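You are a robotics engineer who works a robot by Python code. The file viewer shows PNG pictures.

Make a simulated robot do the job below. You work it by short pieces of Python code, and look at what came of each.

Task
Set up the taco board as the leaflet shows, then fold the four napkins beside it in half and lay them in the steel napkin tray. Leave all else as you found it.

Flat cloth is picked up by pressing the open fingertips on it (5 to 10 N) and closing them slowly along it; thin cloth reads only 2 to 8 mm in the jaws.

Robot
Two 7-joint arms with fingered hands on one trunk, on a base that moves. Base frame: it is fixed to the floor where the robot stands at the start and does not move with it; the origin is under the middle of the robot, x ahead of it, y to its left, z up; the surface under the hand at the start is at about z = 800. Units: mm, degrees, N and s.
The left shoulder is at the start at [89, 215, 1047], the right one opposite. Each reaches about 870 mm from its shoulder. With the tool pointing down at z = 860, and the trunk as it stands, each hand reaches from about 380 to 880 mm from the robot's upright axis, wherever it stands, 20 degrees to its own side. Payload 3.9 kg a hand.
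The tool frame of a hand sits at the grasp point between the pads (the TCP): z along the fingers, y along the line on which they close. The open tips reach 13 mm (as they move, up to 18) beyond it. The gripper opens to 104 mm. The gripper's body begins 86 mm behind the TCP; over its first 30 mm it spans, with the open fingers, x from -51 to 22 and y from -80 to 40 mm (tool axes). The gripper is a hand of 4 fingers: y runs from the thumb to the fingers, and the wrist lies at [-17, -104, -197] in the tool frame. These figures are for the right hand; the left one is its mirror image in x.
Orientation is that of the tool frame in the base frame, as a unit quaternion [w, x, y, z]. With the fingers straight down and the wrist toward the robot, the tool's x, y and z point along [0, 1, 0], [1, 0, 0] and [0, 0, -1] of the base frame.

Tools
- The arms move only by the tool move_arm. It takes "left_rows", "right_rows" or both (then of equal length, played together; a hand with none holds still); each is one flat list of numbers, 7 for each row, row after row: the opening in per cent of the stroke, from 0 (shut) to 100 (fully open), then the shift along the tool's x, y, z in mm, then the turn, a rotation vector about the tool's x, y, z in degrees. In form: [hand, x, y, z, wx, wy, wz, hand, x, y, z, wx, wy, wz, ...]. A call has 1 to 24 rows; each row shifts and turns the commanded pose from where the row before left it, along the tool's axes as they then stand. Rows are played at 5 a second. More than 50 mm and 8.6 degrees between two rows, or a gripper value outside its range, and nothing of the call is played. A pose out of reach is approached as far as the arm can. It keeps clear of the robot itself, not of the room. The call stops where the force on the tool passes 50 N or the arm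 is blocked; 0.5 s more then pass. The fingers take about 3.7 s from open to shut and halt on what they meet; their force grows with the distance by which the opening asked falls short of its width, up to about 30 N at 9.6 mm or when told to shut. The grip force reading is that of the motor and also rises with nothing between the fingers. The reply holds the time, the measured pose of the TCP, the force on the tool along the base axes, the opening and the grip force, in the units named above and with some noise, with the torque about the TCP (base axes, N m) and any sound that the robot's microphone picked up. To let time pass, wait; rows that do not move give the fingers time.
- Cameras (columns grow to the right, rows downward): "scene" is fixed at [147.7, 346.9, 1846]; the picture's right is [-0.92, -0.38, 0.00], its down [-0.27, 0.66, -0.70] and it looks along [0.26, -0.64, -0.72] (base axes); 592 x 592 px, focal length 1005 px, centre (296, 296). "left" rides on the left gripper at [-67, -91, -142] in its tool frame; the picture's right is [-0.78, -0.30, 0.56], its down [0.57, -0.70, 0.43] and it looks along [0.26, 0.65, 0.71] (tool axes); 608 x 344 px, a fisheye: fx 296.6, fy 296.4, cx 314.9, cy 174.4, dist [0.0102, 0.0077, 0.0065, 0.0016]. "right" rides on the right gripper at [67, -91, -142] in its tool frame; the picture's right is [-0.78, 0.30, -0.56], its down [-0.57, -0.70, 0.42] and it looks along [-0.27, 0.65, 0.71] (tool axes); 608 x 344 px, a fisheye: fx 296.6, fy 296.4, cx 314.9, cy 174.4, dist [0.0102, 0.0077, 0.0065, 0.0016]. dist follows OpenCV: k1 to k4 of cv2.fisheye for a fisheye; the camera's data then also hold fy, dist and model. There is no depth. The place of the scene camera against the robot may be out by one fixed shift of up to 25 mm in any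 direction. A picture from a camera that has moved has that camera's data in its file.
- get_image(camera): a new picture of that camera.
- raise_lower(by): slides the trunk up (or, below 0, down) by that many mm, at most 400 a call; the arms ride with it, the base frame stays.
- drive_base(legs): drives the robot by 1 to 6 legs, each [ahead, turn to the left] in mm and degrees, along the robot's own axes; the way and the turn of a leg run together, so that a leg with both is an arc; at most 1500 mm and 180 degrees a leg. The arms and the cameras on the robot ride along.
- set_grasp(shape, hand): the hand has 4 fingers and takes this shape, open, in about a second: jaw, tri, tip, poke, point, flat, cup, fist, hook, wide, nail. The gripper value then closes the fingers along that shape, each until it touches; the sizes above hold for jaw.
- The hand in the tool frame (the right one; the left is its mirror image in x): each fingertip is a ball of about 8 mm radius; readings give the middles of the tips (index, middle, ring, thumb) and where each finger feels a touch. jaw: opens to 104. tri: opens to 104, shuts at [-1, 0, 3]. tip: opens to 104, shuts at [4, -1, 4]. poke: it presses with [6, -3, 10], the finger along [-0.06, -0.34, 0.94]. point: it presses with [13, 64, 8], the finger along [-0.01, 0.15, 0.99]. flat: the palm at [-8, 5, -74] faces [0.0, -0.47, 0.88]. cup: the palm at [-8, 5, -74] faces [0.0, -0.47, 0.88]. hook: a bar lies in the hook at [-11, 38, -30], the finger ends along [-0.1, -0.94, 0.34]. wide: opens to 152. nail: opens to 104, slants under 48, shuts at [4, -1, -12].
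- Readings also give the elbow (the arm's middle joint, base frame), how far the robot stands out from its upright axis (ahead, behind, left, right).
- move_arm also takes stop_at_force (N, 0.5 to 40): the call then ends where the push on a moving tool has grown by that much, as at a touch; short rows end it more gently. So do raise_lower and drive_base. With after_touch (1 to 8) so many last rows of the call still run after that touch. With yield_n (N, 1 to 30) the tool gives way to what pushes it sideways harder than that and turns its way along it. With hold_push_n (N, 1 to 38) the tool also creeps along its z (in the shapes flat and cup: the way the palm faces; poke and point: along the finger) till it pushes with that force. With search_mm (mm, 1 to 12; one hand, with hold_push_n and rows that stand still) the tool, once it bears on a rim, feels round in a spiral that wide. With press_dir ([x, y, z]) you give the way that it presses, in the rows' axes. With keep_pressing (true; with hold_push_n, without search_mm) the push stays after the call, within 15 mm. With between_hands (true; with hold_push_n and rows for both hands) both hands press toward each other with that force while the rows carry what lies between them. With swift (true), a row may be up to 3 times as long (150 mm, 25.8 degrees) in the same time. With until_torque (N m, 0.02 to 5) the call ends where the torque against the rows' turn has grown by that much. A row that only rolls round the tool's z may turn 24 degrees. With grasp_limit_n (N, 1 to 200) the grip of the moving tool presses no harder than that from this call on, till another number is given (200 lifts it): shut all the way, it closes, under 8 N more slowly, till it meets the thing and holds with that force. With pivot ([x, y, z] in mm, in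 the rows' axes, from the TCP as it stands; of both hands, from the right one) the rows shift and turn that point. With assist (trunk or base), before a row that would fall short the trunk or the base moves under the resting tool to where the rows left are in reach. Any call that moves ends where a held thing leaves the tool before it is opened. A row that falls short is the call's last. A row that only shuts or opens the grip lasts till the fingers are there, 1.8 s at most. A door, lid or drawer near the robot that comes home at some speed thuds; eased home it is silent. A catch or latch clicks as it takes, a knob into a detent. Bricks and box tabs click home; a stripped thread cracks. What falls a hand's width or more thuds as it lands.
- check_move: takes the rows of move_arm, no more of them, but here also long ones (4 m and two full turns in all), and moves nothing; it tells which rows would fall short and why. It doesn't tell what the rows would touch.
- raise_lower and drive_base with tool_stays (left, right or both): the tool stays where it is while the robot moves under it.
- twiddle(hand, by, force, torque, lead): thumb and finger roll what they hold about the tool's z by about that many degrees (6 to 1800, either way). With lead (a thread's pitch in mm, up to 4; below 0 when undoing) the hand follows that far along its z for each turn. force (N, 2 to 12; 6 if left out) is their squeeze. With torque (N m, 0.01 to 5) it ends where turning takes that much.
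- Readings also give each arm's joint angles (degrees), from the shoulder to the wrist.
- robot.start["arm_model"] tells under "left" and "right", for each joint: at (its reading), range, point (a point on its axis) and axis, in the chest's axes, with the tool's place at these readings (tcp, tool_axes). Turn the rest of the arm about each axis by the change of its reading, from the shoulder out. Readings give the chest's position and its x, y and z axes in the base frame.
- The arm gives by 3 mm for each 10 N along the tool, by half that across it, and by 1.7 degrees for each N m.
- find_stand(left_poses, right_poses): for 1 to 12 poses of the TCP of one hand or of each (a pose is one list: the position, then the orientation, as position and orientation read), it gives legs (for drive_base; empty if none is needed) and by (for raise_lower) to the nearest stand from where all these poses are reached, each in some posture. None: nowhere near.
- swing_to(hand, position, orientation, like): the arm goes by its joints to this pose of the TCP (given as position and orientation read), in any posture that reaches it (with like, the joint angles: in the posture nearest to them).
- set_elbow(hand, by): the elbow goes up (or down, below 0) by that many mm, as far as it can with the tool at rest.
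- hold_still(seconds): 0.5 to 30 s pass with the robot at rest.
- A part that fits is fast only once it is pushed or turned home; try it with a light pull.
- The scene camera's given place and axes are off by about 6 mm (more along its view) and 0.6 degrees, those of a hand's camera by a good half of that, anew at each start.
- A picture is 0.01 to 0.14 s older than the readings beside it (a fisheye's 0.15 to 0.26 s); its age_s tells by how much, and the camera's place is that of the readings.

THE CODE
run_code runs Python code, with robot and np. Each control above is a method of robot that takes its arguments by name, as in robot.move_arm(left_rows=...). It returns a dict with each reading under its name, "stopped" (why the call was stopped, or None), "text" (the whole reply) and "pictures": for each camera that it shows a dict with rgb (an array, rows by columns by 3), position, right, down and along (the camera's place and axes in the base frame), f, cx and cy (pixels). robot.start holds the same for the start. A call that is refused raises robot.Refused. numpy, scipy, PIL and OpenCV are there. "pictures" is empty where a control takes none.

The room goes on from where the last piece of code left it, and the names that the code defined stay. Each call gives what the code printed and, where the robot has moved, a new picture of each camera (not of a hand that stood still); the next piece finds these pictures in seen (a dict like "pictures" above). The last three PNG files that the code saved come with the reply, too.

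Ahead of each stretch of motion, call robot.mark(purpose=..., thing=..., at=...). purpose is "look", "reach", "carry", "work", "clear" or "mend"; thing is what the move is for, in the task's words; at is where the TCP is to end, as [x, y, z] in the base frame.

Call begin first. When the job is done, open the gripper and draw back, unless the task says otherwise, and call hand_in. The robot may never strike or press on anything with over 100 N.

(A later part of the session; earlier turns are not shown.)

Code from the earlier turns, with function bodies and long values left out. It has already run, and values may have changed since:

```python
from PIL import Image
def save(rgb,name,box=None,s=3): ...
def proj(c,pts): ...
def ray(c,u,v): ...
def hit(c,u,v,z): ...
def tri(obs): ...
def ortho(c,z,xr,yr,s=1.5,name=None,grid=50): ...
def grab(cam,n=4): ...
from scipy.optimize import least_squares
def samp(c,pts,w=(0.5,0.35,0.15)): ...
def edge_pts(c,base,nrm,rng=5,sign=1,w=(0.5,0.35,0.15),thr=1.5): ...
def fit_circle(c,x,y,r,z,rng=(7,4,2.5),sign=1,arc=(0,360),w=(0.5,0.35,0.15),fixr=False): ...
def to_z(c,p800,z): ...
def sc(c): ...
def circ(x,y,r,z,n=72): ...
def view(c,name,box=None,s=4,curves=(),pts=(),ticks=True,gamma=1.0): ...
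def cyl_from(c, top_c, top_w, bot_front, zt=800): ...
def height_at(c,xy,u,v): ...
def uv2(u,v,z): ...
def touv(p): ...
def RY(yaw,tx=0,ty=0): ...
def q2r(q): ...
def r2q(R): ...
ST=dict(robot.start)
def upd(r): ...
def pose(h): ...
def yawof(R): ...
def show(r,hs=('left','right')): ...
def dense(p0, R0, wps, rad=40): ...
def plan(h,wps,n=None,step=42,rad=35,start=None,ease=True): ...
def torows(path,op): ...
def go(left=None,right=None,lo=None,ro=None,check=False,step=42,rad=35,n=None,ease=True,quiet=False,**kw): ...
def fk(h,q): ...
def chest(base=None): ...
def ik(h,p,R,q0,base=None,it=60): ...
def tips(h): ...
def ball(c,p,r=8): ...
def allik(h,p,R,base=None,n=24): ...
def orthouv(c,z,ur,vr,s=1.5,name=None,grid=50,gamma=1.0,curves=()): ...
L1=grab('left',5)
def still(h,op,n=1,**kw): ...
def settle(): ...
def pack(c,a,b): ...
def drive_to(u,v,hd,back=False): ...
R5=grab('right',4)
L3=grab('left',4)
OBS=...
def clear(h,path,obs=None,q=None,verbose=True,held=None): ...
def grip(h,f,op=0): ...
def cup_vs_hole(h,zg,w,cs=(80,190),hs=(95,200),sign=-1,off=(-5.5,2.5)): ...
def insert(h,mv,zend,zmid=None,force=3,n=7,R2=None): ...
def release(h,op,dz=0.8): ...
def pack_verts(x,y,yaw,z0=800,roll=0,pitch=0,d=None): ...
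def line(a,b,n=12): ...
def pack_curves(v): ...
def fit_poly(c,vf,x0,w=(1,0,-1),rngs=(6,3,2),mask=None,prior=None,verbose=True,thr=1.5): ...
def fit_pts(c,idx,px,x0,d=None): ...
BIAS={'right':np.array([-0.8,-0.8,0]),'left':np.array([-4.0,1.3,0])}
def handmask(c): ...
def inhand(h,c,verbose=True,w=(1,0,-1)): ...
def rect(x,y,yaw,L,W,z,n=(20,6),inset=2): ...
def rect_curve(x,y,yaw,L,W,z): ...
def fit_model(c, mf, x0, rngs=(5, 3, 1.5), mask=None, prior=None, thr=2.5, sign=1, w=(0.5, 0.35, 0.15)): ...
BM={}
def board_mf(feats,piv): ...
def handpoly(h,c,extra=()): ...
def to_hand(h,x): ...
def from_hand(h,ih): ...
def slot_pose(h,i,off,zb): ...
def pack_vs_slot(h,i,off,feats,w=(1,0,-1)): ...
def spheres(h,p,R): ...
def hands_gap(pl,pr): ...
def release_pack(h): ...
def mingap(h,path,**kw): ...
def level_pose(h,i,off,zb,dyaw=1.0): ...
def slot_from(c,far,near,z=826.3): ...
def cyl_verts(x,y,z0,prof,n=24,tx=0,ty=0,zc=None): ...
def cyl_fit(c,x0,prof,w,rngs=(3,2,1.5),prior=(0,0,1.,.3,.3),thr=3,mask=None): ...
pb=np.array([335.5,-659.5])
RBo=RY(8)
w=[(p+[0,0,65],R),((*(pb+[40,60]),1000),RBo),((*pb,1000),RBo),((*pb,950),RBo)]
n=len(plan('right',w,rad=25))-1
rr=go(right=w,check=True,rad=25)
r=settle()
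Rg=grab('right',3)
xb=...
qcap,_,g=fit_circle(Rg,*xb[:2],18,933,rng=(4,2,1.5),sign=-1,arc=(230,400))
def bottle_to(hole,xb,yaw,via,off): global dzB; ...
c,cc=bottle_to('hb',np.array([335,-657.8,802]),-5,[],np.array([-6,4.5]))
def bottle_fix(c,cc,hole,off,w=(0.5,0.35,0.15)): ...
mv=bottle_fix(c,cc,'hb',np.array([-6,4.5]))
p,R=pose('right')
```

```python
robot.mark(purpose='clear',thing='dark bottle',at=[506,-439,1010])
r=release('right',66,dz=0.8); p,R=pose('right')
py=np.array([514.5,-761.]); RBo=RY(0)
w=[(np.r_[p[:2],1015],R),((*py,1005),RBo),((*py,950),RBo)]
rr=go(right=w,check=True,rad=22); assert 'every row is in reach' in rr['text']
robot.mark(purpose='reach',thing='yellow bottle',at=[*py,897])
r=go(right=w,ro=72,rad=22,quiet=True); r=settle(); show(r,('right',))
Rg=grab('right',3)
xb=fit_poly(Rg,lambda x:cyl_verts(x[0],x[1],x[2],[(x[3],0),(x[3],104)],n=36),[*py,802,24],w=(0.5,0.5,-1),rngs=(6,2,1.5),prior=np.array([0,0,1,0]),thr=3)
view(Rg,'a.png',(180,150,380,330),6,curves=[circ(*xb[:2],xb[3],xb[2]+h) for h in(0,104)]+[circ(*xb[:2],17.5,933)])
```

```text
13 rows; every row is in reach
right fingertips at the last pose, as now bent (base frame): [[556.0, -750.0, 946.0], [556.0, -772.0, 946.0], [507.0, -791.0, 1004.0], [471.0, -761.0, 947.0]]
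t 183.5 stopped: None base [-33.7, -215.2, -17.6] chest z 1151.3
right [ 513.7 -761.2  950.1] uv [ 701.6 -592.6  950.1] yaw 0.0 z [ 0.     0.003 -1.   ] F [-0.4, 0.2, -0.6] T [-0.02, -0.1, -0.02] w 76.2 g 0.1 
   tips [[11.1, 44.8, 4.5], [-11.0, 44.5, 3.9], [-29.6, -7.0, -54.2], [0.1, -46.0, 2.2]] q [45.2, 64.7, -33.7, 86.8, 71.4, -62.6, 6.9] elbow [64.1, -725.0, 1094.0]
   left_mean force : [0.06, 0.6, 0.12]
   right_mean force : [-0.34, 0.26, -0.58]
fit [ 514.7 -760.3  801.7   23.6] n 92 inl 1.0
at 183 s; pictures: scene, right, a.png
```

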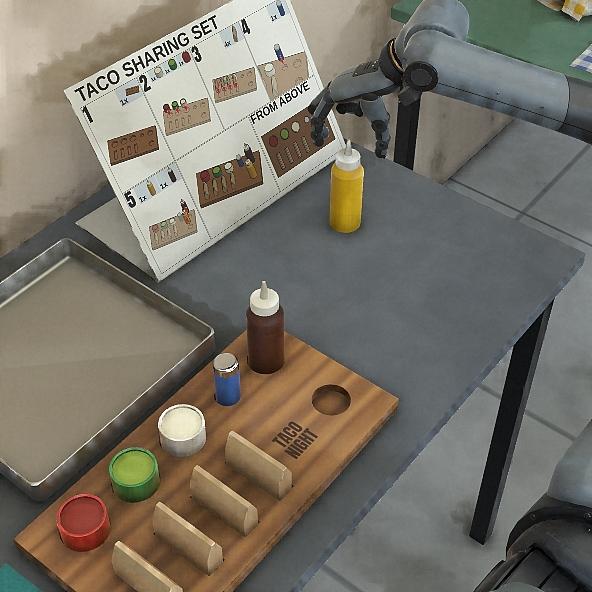

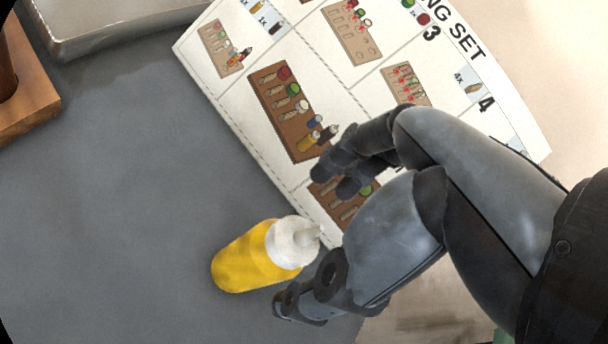

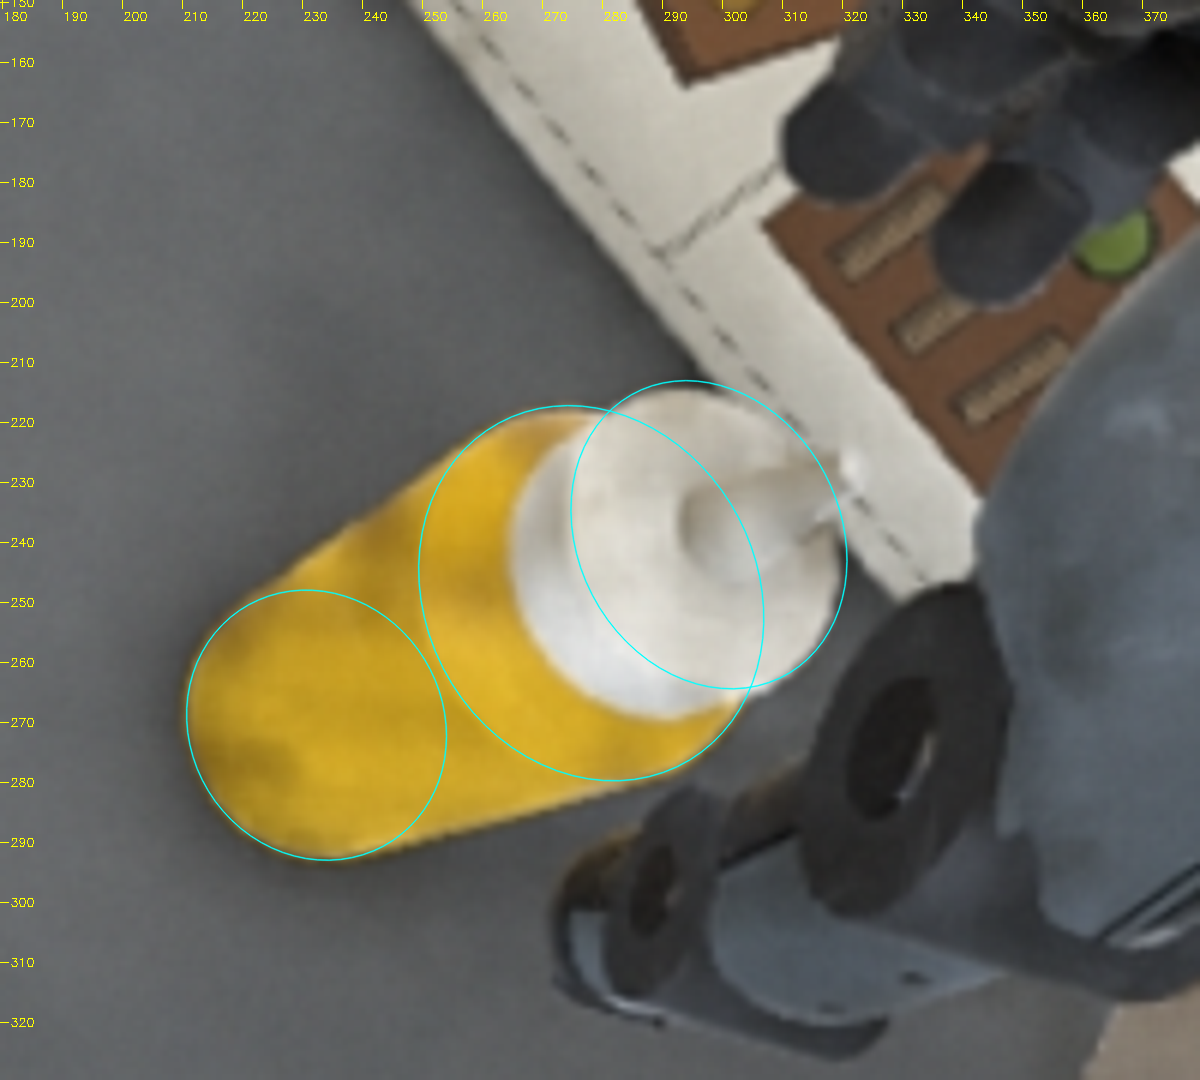

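```python
for k in('yellow','yellowcap','yellowsh'): OBS.pop(k)
OBS.update(brown=(503,-439,975,8),browncap=(503,-439,945,20),brownsh=(503,-439,919,25),pack4=(437,-271,876,12),pack4b=(410,-264,876,12))
for y in(0,15,30):
    print(y,end=' '); clear('right',[(np.array([x_,y_,z_]),RY(y)) for x_,y_,z_ in((514,-760,950),(450,-660,955),(400,-540,955),(400,-407,955),(400,-407,908),(400,-407,1010))])
c,cc=bottle_to('hy',xb[:3],20,[((400,-560,955),RY(20))],np.array([-6,4.5]))
```

```text
0 margin 4 err 0.0 q [ 55.  58. -49. 140.  51. -89.  67.] {'shaker': (48, 'idxtip'), 'brown': (31, 'mid'), 'browncap': (20, 'mid'), 'brownsh': (16, 'midtip')}
15 margin 5 err 0.0 q [ 50.  59. -42. 139.  57. -82.  49.] {'shaker': (48, 'idxtip'), 'brown': (27, 'ring'), 'browncap': (23, 'ring'), 'brownsh': (23, 'midtip')}
30 margin 7 err 0.0 q [ 49.  61. -39. 137.  67. -75.  32.] {'shaker': (48, 'midtip'), 'brown': (28, 'ring'), 'browncap': (24, 'ring'), 'brownsh': (36, 'midtip')}
t 187.3 stopped: None base [-33.7, -215.2, -17.7] chest z 1151.3
right [ 516.9 -758.7  896.7] uv [ 703.9 -589.3  896.7] yaw 0.0 z [ 0.     0.003 -1.   ] F [-1.0, 0.1, -0.2] T [0.01, -0.11, -0.02] w 39.1 g 7.0 
   tips [[8.4, 25.4, 4.1], [-9.8, 25.5, 4.2], [-30.0, -7.7, -62.5], [-0.3, -30.5, 2.6]] q [41.9, 61.6, -35.7, 84.8, 68.1, -57.6, 6.5] elbow [65.0, -719.1, 1071.9]
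   left_mean force : [0.12, 0.61, 0.1]
   right_mean force : [-0.95, 0.17, -0.17]
   right_touch : [[7.4, 19.9, 4.2], [-10.0, 20.9, 3.5], None, [-1.3, -25.2, 3.6]]
margin 7 err 0.0 q [ 38.  55. -47. 136.  44. -74.  40.] {'brown': (28, 'midtip'), 'browncap': (18, 'midtip'), 'brownsh': (28, 'midtip')}
14 rows; every row is in reach
right fingertips at the last pose, as now bent (base frame): [[421.0, -390.0, 921.0], [429.0, -408.0, 921.0], [404.0, -437.0, 988.0], [372.0, -417.0, 922.0]]
Traceback (most recent call last):
  File "code60", line 6, in <module>
    c,cc=bottle_to('hy',xb[:3],20,[((400,-560,955),RY(20))],np.array([-6,4.5]))
         ~~~~~~~~~^^^^^^^^^^^^^^^^^^^^^^^^^^^^^^^^^^^^^^^^^^^^^^^^^^^^^^^^^^^^^
  File "code57", line 12, in bottle_to
    assert g>=20 and 'every row is in reach' in rr['text']
           ^^^^^^^^^^^^^^^^^^^^^^^^^^^^^^^^^^^^^^^^^^^^^^^
AssertionError
at 187 s; pictures: scene, right
```

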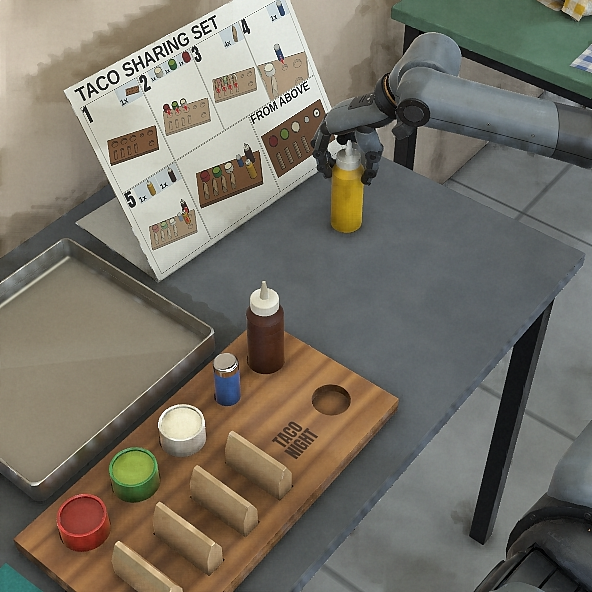

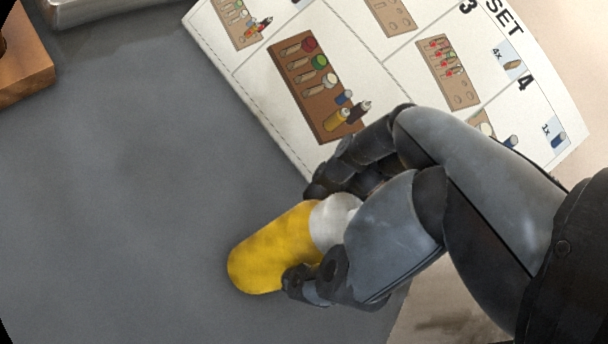

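```python
p,R=pose('right'); off=np.array([-6,4.5]); Rh=RY(25); t=np.r_[BM['hy'][:2]+off,830.5+dzB]-Rh.apply([-1.3,-2.8,0])
w=[(np.r_[p[:2],955],R),((388,-560,955),Rh),(np.r_[t[:2],955],Rh),(t,Rh)]
g=mingap('right',plan('right',w,step=15),held=[((0,0,s),25,'bottle') for s in(0,35,70)]); rr=go(right=w,check=True,step=36)
assert g>=18 and 'every row is in reach' in rr['text']
robot.mark(purpose='carry',thing='yellow bottle',at=[*t[:2],909])
r=go(right=w,quiet=True,step=36); r=settle(); show(r,('right',))
c=grab('right',3); p,R=pose('right'); cc=p+R.apply([-1.3,-2.8,dzB])
mv=bottle_fix(c,cc,'hy',off)
```

```text
margin 7 err 0.0 q [ 37.  55. -45. 136.  48. -73.  34.] {'brown': (29, 'ring'), 'browncap': (22, 'midtip'), 'brownsh': (32, 'midtip')}
14 rows; every row is in reach
right fingertips at the last pose, as now bent (base frame): [[419.0, -388.0, 921.0], [428.0, -405.0, 921.0], [406.0, -437.0, 988.0], [372.0, -420.0, 922.0]]
t 191.0 stopped: None base [-33.7, -215.2, -17.7] chest z 1150.3
right [ 400.1 -406.1  924.7] uv [ 495.6 -281.8  924.7] yaw 25.0 z [ 0.     0.004 -1.   ] F [-0.4, 0.0, -2.5] T [0.01, -0.07, -0.01] w 39.2 g 7.4 
   tips [[8.4, 25.4, 4.1], [-9.8, 25.5, 4.2], [-29.2, -4.2, -64.1], [0.1, -30.5, 2.6]] q [39.4, 57.5, -47.5, 136.0, 49.0, -70.2, 35.8] elbow [67.9, -707.0, 1044.0]
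   left_mean force : [0.1, 0.39, 0.19]
   right_mean force : [-0.24, 0.07, -1.49]
   right_touch : [[6.7, 20.0, 4.3], [-9.8, 20.3, 4.2], None, [-1.0, -25.4, 2.7]]
[ 397.9 -408.1   25.1] 1.0 [ 397.8 -407.9   23.8] 1.0 [ 398.2 -408.   829.7] [ 0.1 -0.2]
at 191 s; pictures: scene, right, a.png
```

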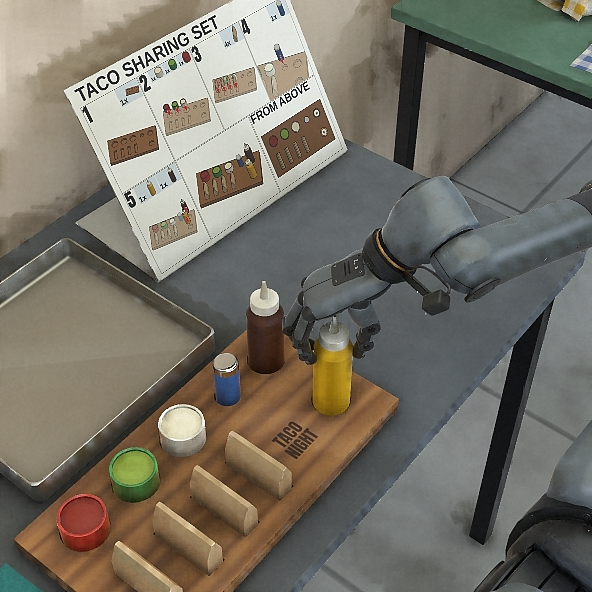

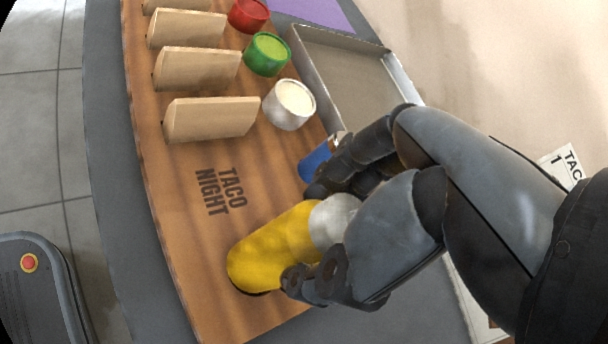

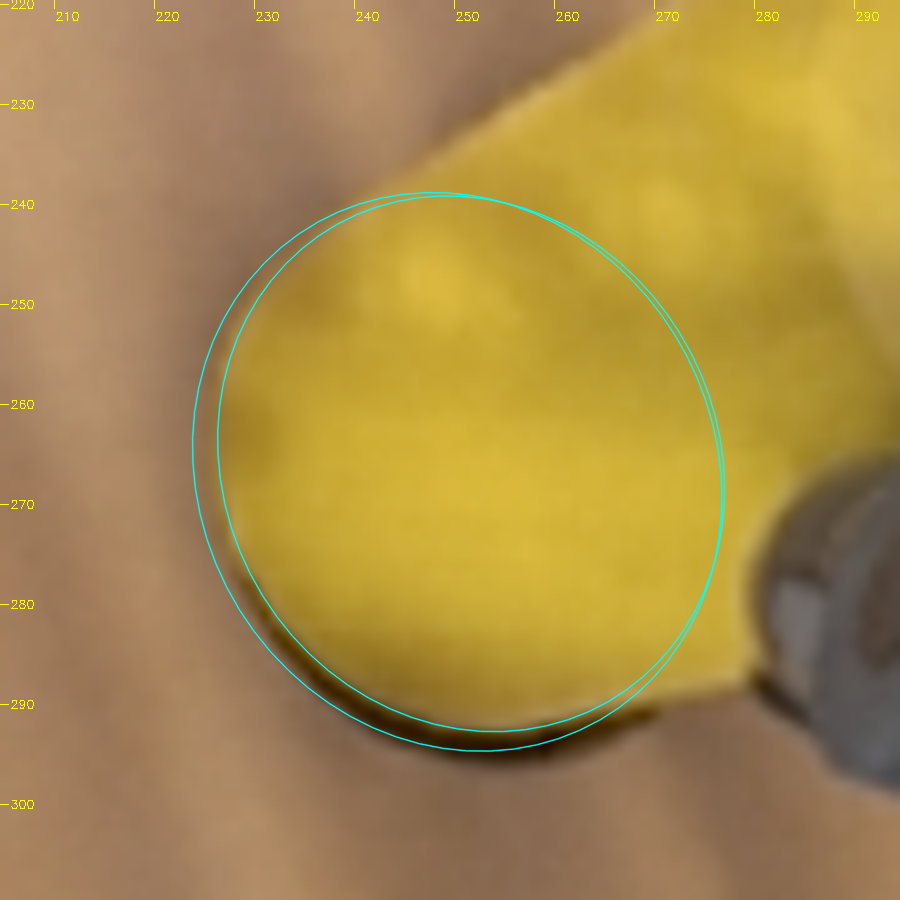

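```python
pts=np.array([hit(c,u,v,826.3) for u,v in[(228.2,279),(233,287),(240,292.8),(247,295.5),(254,296.5),(262,295.2),(270,291.6)]])
s=least_squares(lambda q:np.hypot(pts[:,0]-q[0],pts[:,1]-q[1])-25.1,[397,-411]); print(s.x.round(1),s.fun.round(1))
mv=s.x-np.array([397.8,-407.9]); print(mv.round(1))
view(c,'a.png',(205,220,295,310),10,curves=[circ(*s.x,25.1,826.3)],gamma=0.7)
assert np.linalg.norm(mv)<5
z=insert('right',mv,p[2]-25,zmid=p[2]-1,n=8)
```

```text
[ 397.9 -410.5] [ 0.   0.3  0.1 -0.2 -0.3 -0.3  0.5]
[ 0.1 -2.6]
t 192.8 stopped: stopped in row 7 (right hand): the force on the tool changed by as much as was asked; the commanded pose now lies on the row's line, as far along as the tool got base [-33.7, -215.2, -17.7] chest z 1150.2
right [ 401.  -408.8  911. ] uv [ 497.2 -284.2  911. ] yaw 25.0 z [ 0.004 -0.005 -1.   ] F [-0.3, 0.5, -1.7] T [-0.03, -0.08, -0.03] w 39.8 g 7.4 
   tips [[8.4, 25.4, 4.1], [-9.8, 25.5, 4.2], [-29.2, -4.2, -64.1], [-0.2, -32.4, 2.7]] q [38.0, 57.4, -48.7, 135.3, 46.8, -68.9, 35.2] elbow [63.8, -706.8, 1039.2]
   right_touch : [[6.8, 19.6, 4.2], [-11.0, 20.8, 4.4], None, [-1.4, -26.0, 3.5]]
   right joints allow a turn about the tool's z of : [120.0, -220.0]
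   stopped in row 7 (right hand) : the force on the tool changed by as much as was asked; the commanded pose now lies on the row's line, as far along as the tool got
at 193 s; pictures: scene, right, a.png
```

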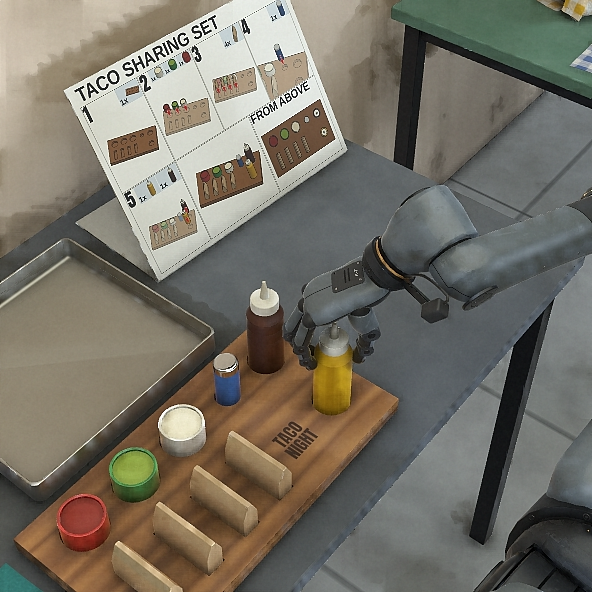

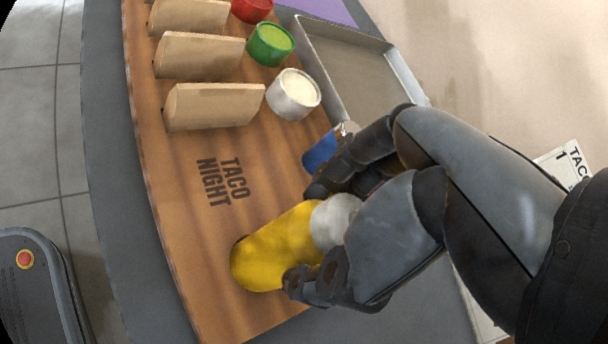

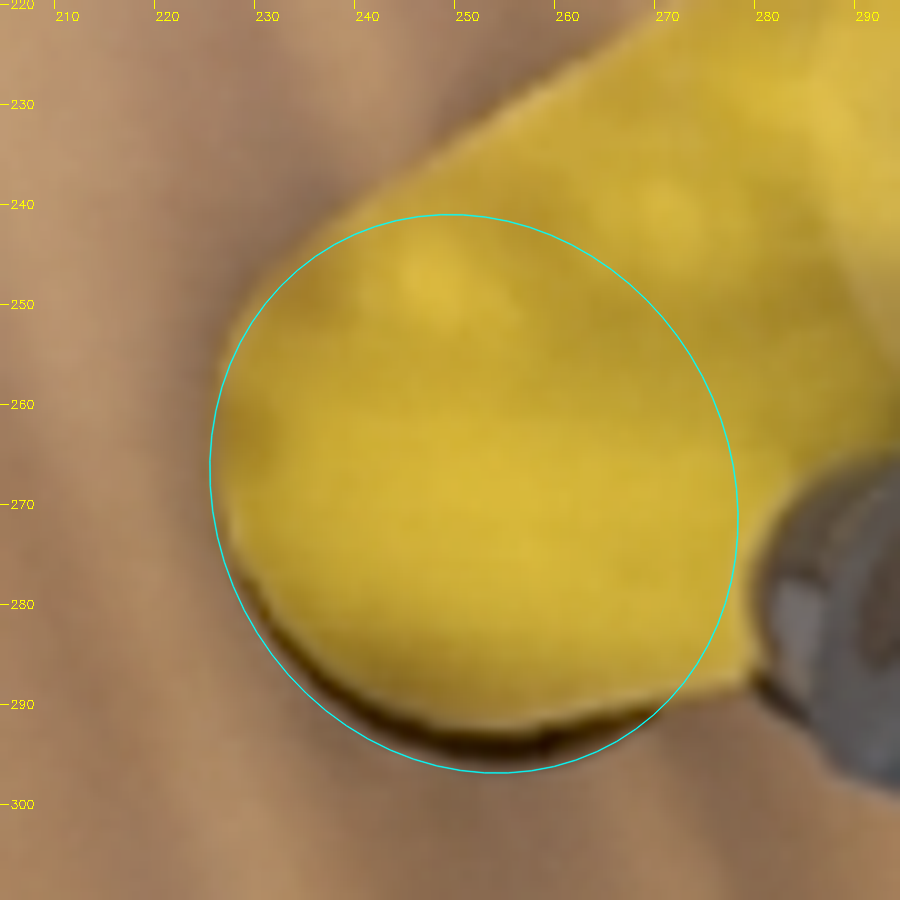

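```python
S8=sc(grab('scene',4))
i1=view(S8,None,(0,225,230,510),3.5); i2=view(L3,None,(350,20,580,220),3.5); 
Image.fromarray(np.hstack([i1,np.vstack([i2,np.zeros((i1.shape[0]-i2.shape[0],i2.shape[1],3),np.uint8)])])).save('a.png')
orthouv(R5,800,(650,1050),(-320,100),2.5,'b.png')
view(L1,'c.png',(230,230,480,344),5)
for u in (900,1000,1050):
    a=[*uv2(u,346,815),*r2q(RY(-15.8))]; b=[*uv2(u,146,815),*r2q(RY(-15.8))]
    r=robot.find_stand(left_poses=[[float(x) for x in a]],right_poses=[[float(x) for x in b]]); print(u,r['text'])
    legs=r.get('legs')
    if legs:
        x,y,h=ST['robot x, y, heading']
        for d,t in legs:
            m=np.radians(h+t/2); k=np.sinc(t/360); x+=d*k*np.cos(m); y+=d*k*np.sin(m); h+=t
        print('   ->',touv((x,y)),h+15.8)
```

```text
900 legs: [[0.0, 45.0], [424.3, 0.0], [0.0, -45.0]]
by: 0.0
   -> [336.   73.7   0. ] -1.8999999999999986
1000 legs: [[0.0, 38.7], [480.2, 0.0], [0.0, -38.7]]
by: 0.0
   -> [410.7  71.4   0. ] -1.8999999999999986
1050 legs: [[0.0, 50.2], [585.8, 0.0], [0.0, -50.2]]
by: 0.0
   -> [415.9 221.1   0. ] -1.9000000000000021
at 193 s; pictures: scene, a.png, b.png, c.png
```

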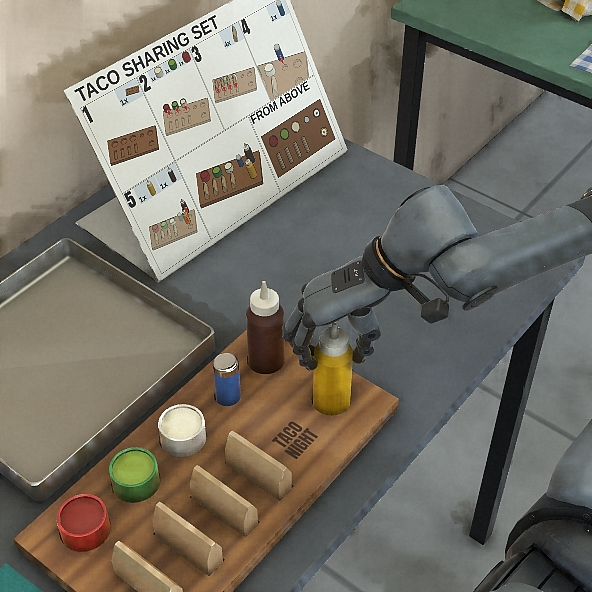

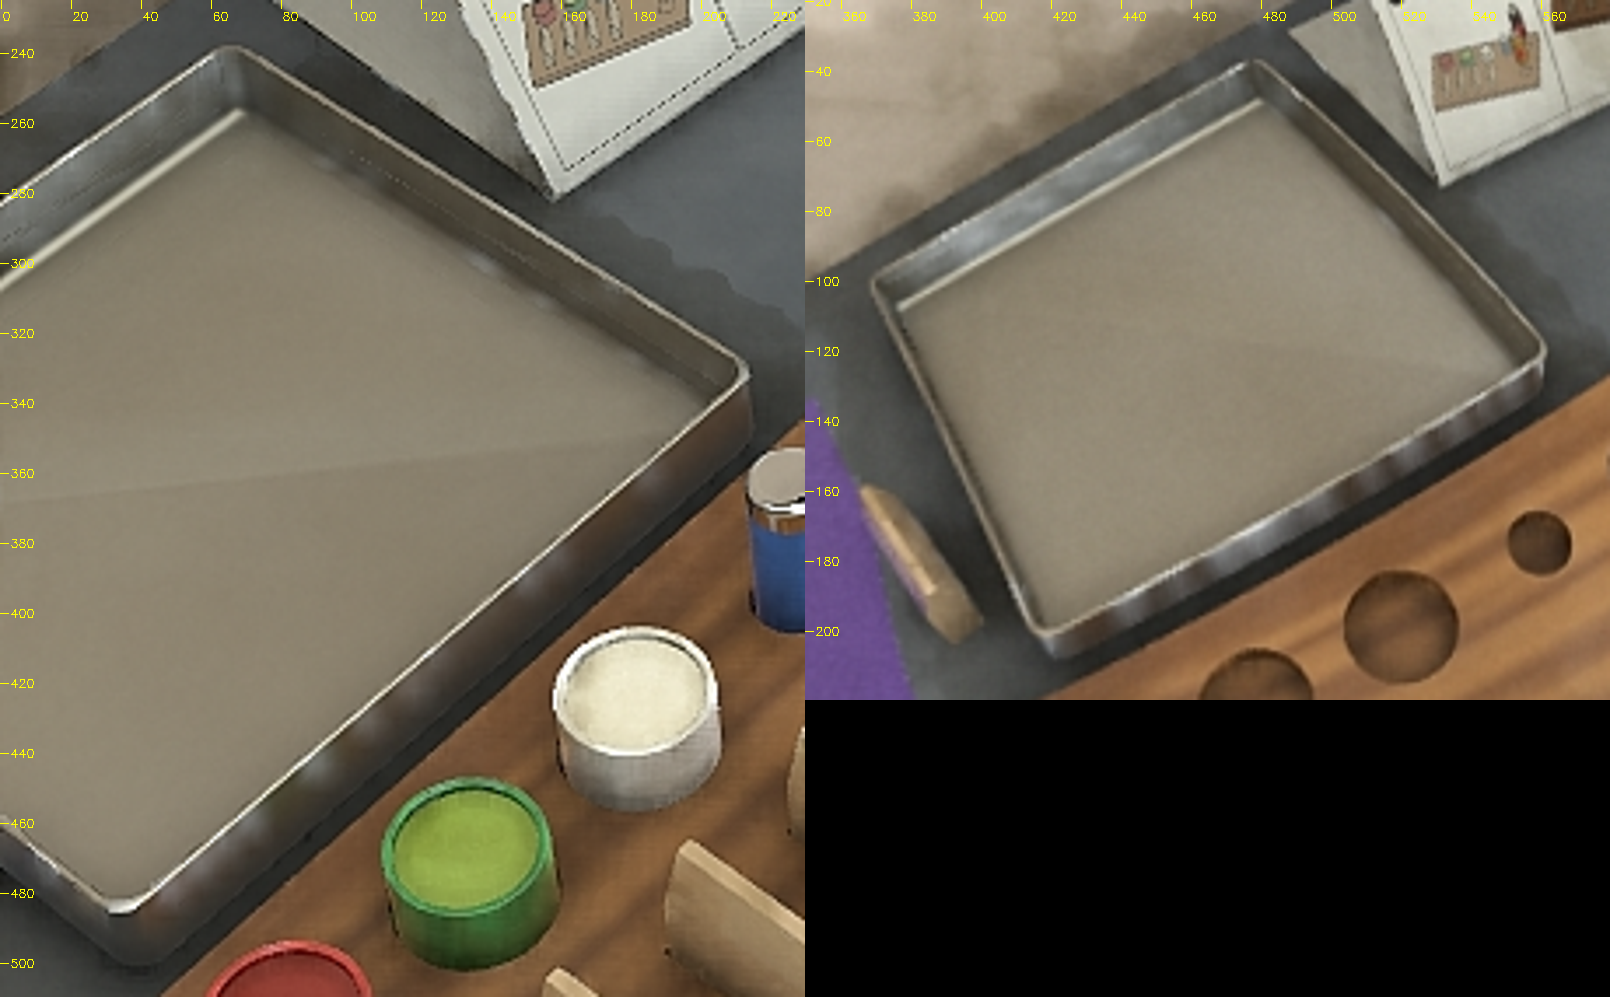

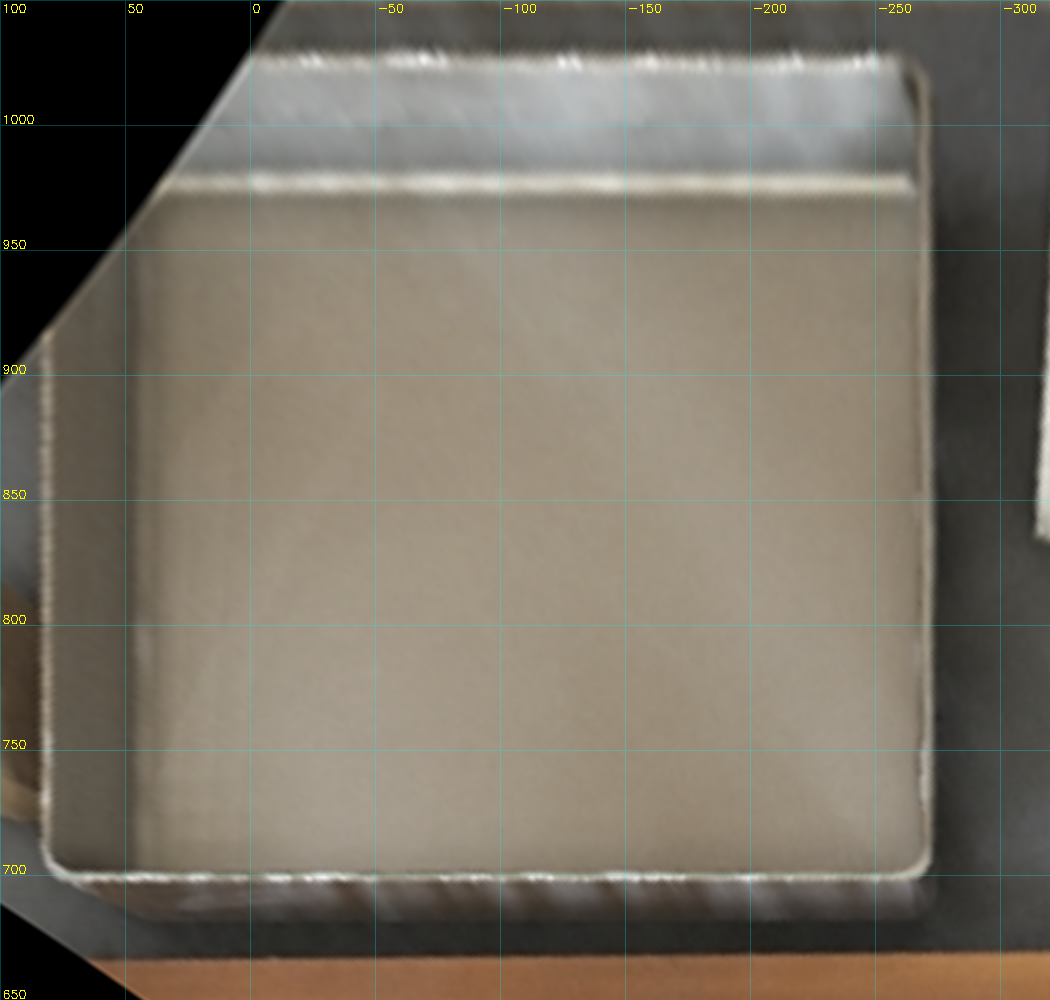

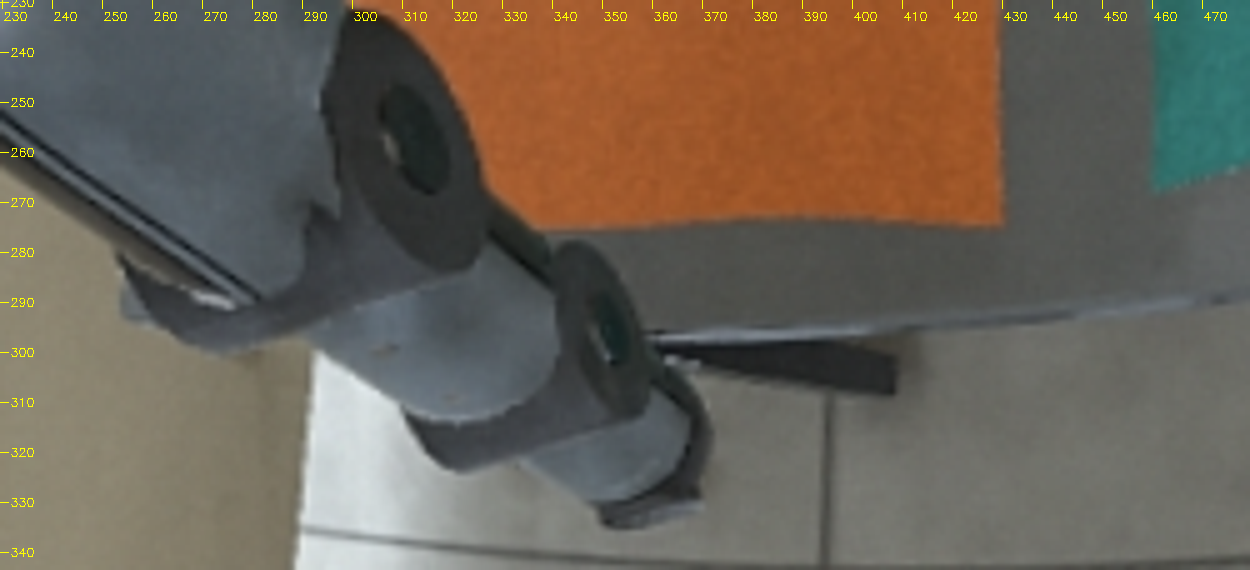

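```python
for nm,a,b in[('near-left',(33.5,484.5),(417.5,201)),('near-right',(212.5,331),(560.5,120)),('far-right',(65,238),(477.5,37))]:
    p_,e=tri([(S8,*a),(L3,*b)]); print(nm,touv(p_),e)
print('far-left',touv(hit(L3,369.5,101,835)))
print('wall',touv(hit(L1,292,303,0)),touv(hit(L1,289.5,340,0)),'leg',touv(hit(L1,408,304,0)))
print('base pts',[touv(hit(c,u,v,250)) for u,v in[(5,232),(40,236),(70,290),(88,340)]], touv(ST['robot x, y, heading'][:2]))
YT=-15.8
def two(uc,vc,z,s=95): return uv2(uc,vc+s,z),uv2(uc,vc-s,z)
def test(stand,items):
    u,v,hd,cz=stand; b=uv2(u,v,0); base=(b[0],b[1],hd+YT,cz); out=[]
    for nm,uc,vc,z in items:
        o=nm+':'
        for h,p_ in zip(('left','right'),two(uc,vc,z)):
            q,e,pts,m=ik(h,p_,RY(YT),[45,55,-40,95,50,-65,40],base); o+=' %s m%d q4=%d%s'%(h[0],m,q[3],'!%d'%e if e>1 else '')
            if h=='right' and nm.startswith('tray'): o+=' el%s'%touv(pts[3]).round(0)
        out.append(o)
    print(stand,' | '.join(out))
for ub,vb in[(140,200),(140,150),(160,170)]:
  for cz in(1080,1150):
    test((ub,vb,0,cz),[('purple',825,247,812),('purple up',825,247,985)])
    test((ub,vb,18,cz),[('cream',826,536,812),('cream up',826,536,985)])
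    test((ub,vb,-14,cz),[('tray',835,-105,825),('tray up',715,-105,960)])
```

```text
near-left [693.3  39.5 836.2] [array([1.8, 0.9]), array([-0.9, -1. ])]
near-right [ 681.8 -261.2  853.8] [array([-2. ,  0.5]), array([ 1.5, -0. ])]
far-right [ 950.7 -253.4  869.2] [array([0.2, 3.2]), array([ 0. , -2.1])]
far-left [977.8  41.2 835. ]
wall [ 425.6 1274.8    0. ] [ 237.3 1268.5    0. ] leg [425.4 687.4   0. ]
base pts [array([109.7, -10.4, 250. ]), array([204.7, -39.3, 250. ]), array([ 253.7, -188.2,  250. ]), array([ 259.8, -315.3,  250. ])] [  26.2 -216.2    0. ]
(140, 200, 0, 1080) purple: l m44 q4=93 r m41 q4=87 | purple up: l m33 q4=96 r m31 q4=91
(140, 200, 18, 1080) cream: l m54 q4=56 r m36 q4=58 | cream up: l m44 q4=58 r m26 q4=63
(140, 200, -14, 1080) tray: l m35 q4=58 r m57 q4=65 el[ 379. -219. 1003.] | tray up: l m23 q4=95 r m40 q4=103 el[ 284. -301. 1055.]
(140, 200, 0, 1150) purple: l m51 q4=87 r m47 q4=80 | purple up: l m37 q4=97 r m34 q4=91
(140, 200, 18, 1150) cream: l m45 q4=47 r m31 q4=50 | cream up: l m50 q4=60 r m29 q4=64
(140, 200, -14, 1150) tray: l m31 q4=50 r m56 q4=58 el[ 380. -204. 1048.] | tray up: l m22 q4=94 r m39 q4=104 el[ 274. -298. 1091.]
(140, 150, 0, 1080) purple: l m47 q4=94 r m40 q4=81 | purple up: l m35 q4=97 r m30 q4=85
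(140, 150, 18, 1080) cream: l m42 q4=44 r m24 q4=37 | cream up: l m43 q4=45 r m30 q4=41
(140, 150, -14, 1080) tray: l m35 q4=71 r m55 q4=70 el[ 383. -262.  997.] | tray up: l m24 q4=105 r m35 q4=108 el[ 298. -344. 1053.]
(140, 150, 0, 1150) purple: l m53 q4=88 r m44 q4=74 | purple up: l m39 q4=98 r m33 q4=86
(140, 150, 18, 1150) cream: l m27 q4=29 r m15 q4=20 | cream up: l m47 q4=49 r m29 q4=44
(140, 150, -14, 1150) tray: l m40 q4=65 r m58 q4=64 el[ 381. -248. 1040.] | tray up: l m23 q4=104 r m35 q4=108 el[ 289. -340. 1086.]
(160, 170, 0, 1080) purple: l m44 q4=99 r m38 q4=89 | purple up: l m34 q4=102 r m30 q4=93
(160, 170, 18, 1080) cream: l m58 q4=60 r m32 q4=55 | cream up: l m44 q4=61 r m26 q4=60
(160, 170, -14, 1080) tray: l m33 q4=73 r m55 q4=76 el[ 383. -262.  994.] | tray up: l m24 q4=105 r m32 q4=111 el[ 294. -334. 1055.]
(160, 170, 0, 1150) purple: l m50 q4=93 r m44 q4=83 | purple up: l m37 q4=103 r m32 q4=94
(160, 170, 18, 1150) cream: l m50 q4=52 r m27 q4=46 | cream up: l m50 q4=64 r m29 q4=61
(160, 170, -14, 1150) tray: l m38 q4=66 r m62 q4=70 el[ 381. -248. 1037.] | tray up: l m22 q4=104 r m32 q4=111 el[ 284. -331. 1089.]
at 193 s; pictures: none, as the robot has not moved
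```

```python
robot.mark(purpose='clear',thing='yellow bottle',at=[401,-409,1020])
r=release('right',62,dz=1.5); p,R=pose('right')
def chest_pt(x,y,z):
    bx,by,h=ST['robot x, y, heading']; a=np.radians(h); return np.array([bx+x*np.cos(a)-y*np.sin(a),by+x*np.sin(a)+y*np.cos(a),z])
hd=ST['robot x, y, heading'][2]; RH=RY(hd)
wr=[(np.r_[p[:2],1030],R),(chest_pt(590,47-110,1035),RH)]; wl=[(pose('left')[0]+[0,-40,50],RH),(chest_pt(590,47+110,1035),RH)]
n=max(len(plan('left',wl)),len(plan('right',wr,rad=15)))-1
print(hands_gap(plan('left',wl,n=n,rad=15),plan('right',wr,n=n,rad=15)))
OBS.update(yellow=(398,-410,975,8),yellowcap=(398,-410,945,20))
clear('left',plan('left',wl,n=n,rad=15)); clear('right',plan('right',wr,n=n,rad=15)[4:])
rr=go(left=wl,right=wr,check=True,rad=15); assert 'every row is in reach' in rr['text']
r=go(left=wl,right=wr,rad=15,lo=55,ro=[62]*5+[55]*(n-5),n=n); settle()
S9=sc(grab('scene',4)); view(S9,'a.png',(30,260,420,592),3.5)
```

```text
(42, 12, 'cam', 'cam')
margin 19 err 0.0 q [ 63.  69. -51. 122.  59. -81.  65.] {}
margin 7 err 0.0 q [ 81.  58. -69. 117.  59. -82.  78.] {'brown': (48, 'midtip')}
12 rows; every row is in reach
left fingertips at the last pose, as now bent (base frame): [[627.0, -274.0, 1033.0], [635.0, -252.0, 1031.0], [577.0, -214.0, 1089.0], [518.0, -226.0, 1034.0]]
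right fingertips at the last pose, as now bent (base frame): [[551.0, -458.0, 1030.0], [544.0, -478.0, 1030.0], [494.0, -482.0, 1089.0], [470.0, -443.0, 1032.0]]
t 197.3 stopped: None base [-33.7, -215.2, -17.7] chest z 1149.7
left [ 574.7 -244.6 1034.8] uv [ 619.6  -78.9 1034.8] yaw -18.1 z [-0.003  0.    -1.   ] F [0.1, 0.8, 0.2] T [-0.09, 0.03, -0.05] w 56.4 g 0.0 
   tips [[-9.7, 36.5, 3.8], [11.1, 37.4, 3.8], [29.8, -6.5, -54.8], [0.6, -37.3, 2.8]] q [-48.3, 146.7, 52.5, 115.3, 82.9, -45.1, 73.9] elbow [288.0, 81.0, 1333.1]
right [ 509.6 -455.1 1034.4] uv [ 614.3 -299.2 1034.4] yaw -17.8 z [-0.001  0.002 -1.   ] F [-0.5, 0.3, -0.3] T [-0.03, -0.1, -0.01] w 57.3 g 0.0 
   tips [[9.9, 37.1, 5.0], [-11.0, 35.4, 4.3], [-30.3, -7.3, -54.0], [0.3, -37.5, 3.0]] q [63.6, 46.3, -48.7, 115.0, 47.3, -95.4, 69.0] elbow [170.9, -667.2, 1101.1]
   left joints allow a turn about the tool's z of : [60.0, -10.0]
   right joints allow a turn about the tool's z of : [140.0, -160.0]
at 198 s; pictures: scene, right, left, a.png
```

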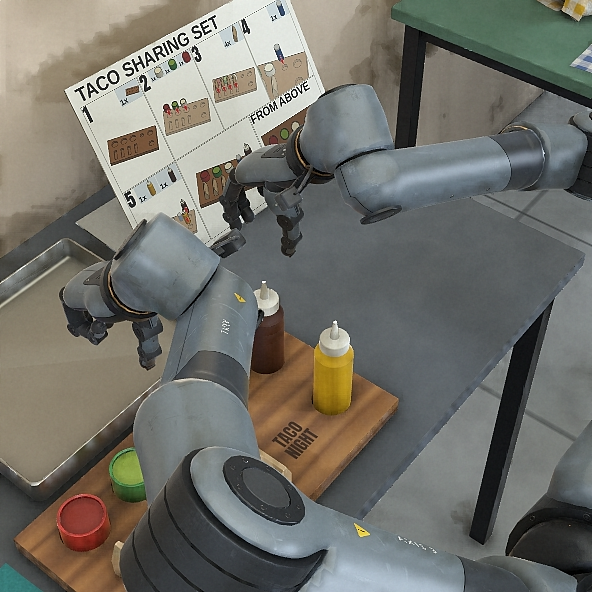

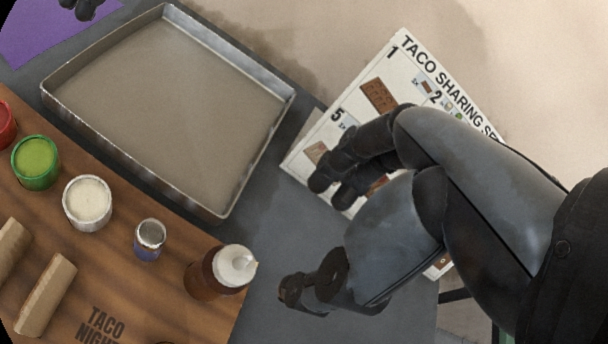

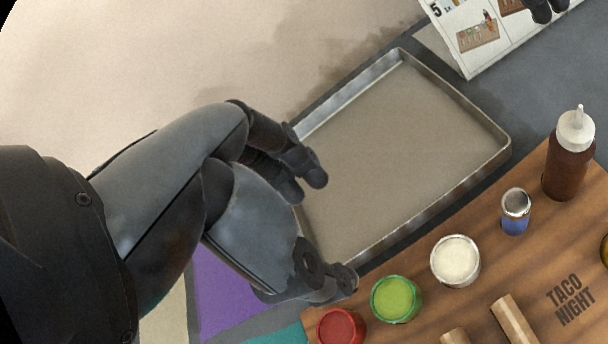

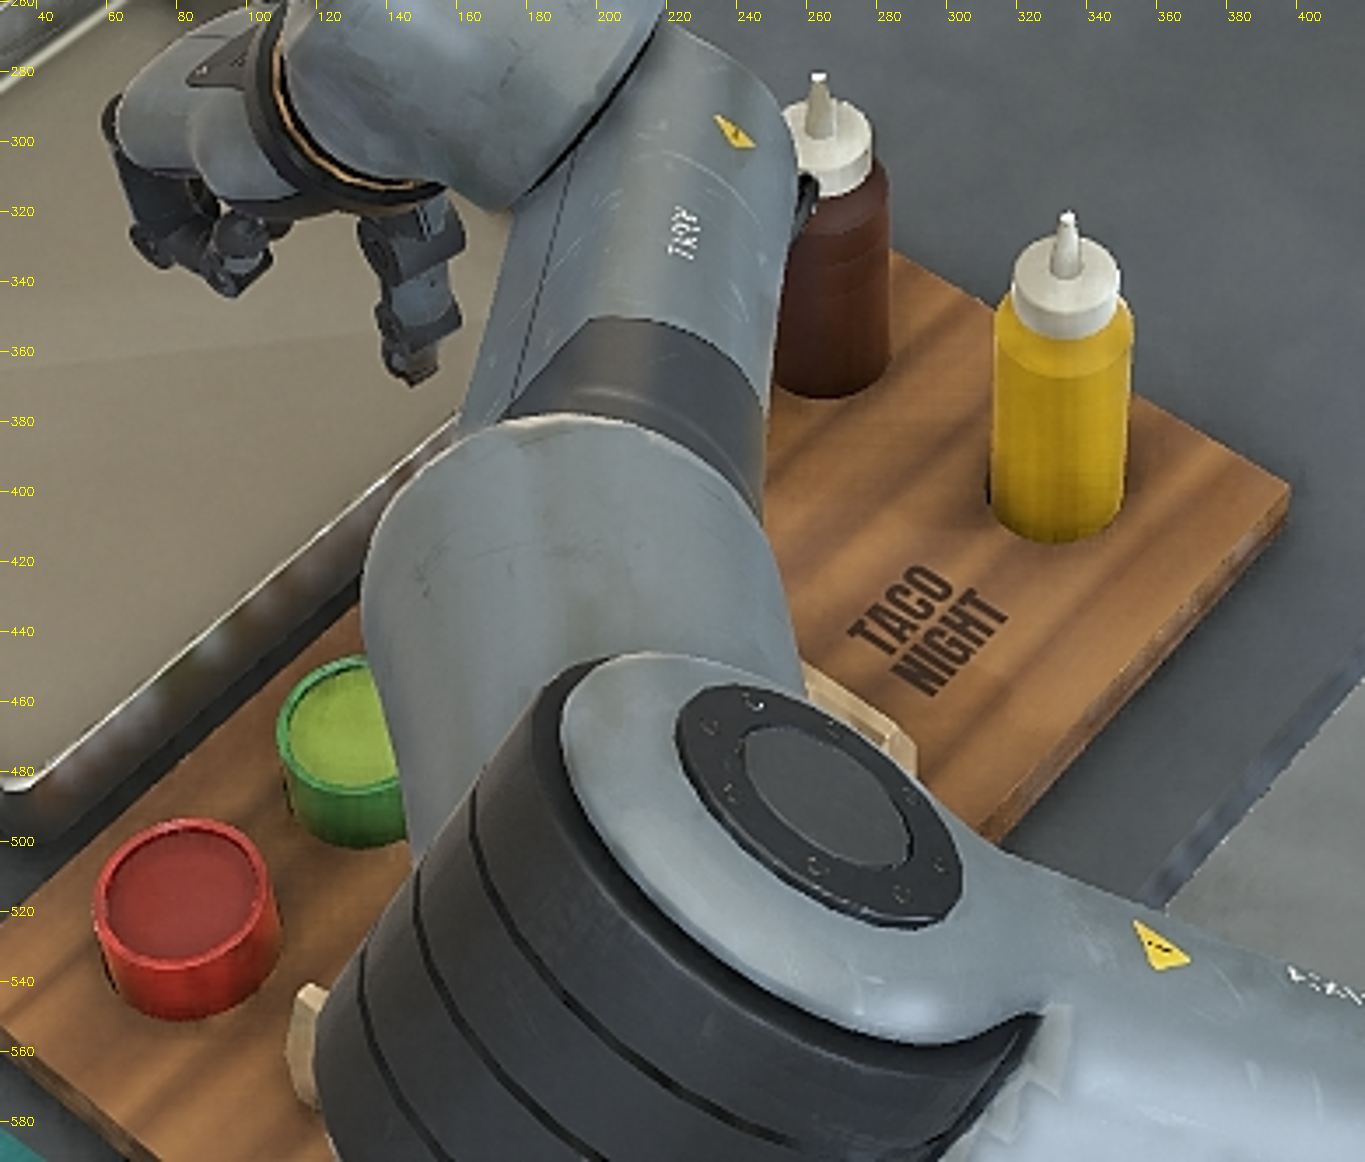

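```python
robot.mark(purpose='reach',thing='purple napkin',at=uv2(825,342,810).tolist())
r=upd(robot.set_elbow(hand='left',by=-210)); show(r,('left',))
```

```text
t 198.7 stopped: None base [-33.7, -215.2, -17.7] chest z 1150.7
left [ 574.9 -244.3 1035. ] uv [ 619.7  -78.5 1035. ] yaw -17.7 z [-0.    -0.003 -1.   ] F [0.1, 0.5, 0.0] T [-0.07, 0.02, -0.02] w 56.4 g 0.1 
   tips [[-9.7, 36.5, 3.8], [11.1, 37.4, 3.8], [29.8, -6.5, -54.8], [0.6, -37.3, 2.8]] q [-63.3, 142.5, 68.6, 114.6, 76.7, -53.1, 72.7] elbow [303.0, 101.0, 1299.0]
   left hand out of reach, approached as far as the arm can : row 1
at 199 s; pictures: scene
```

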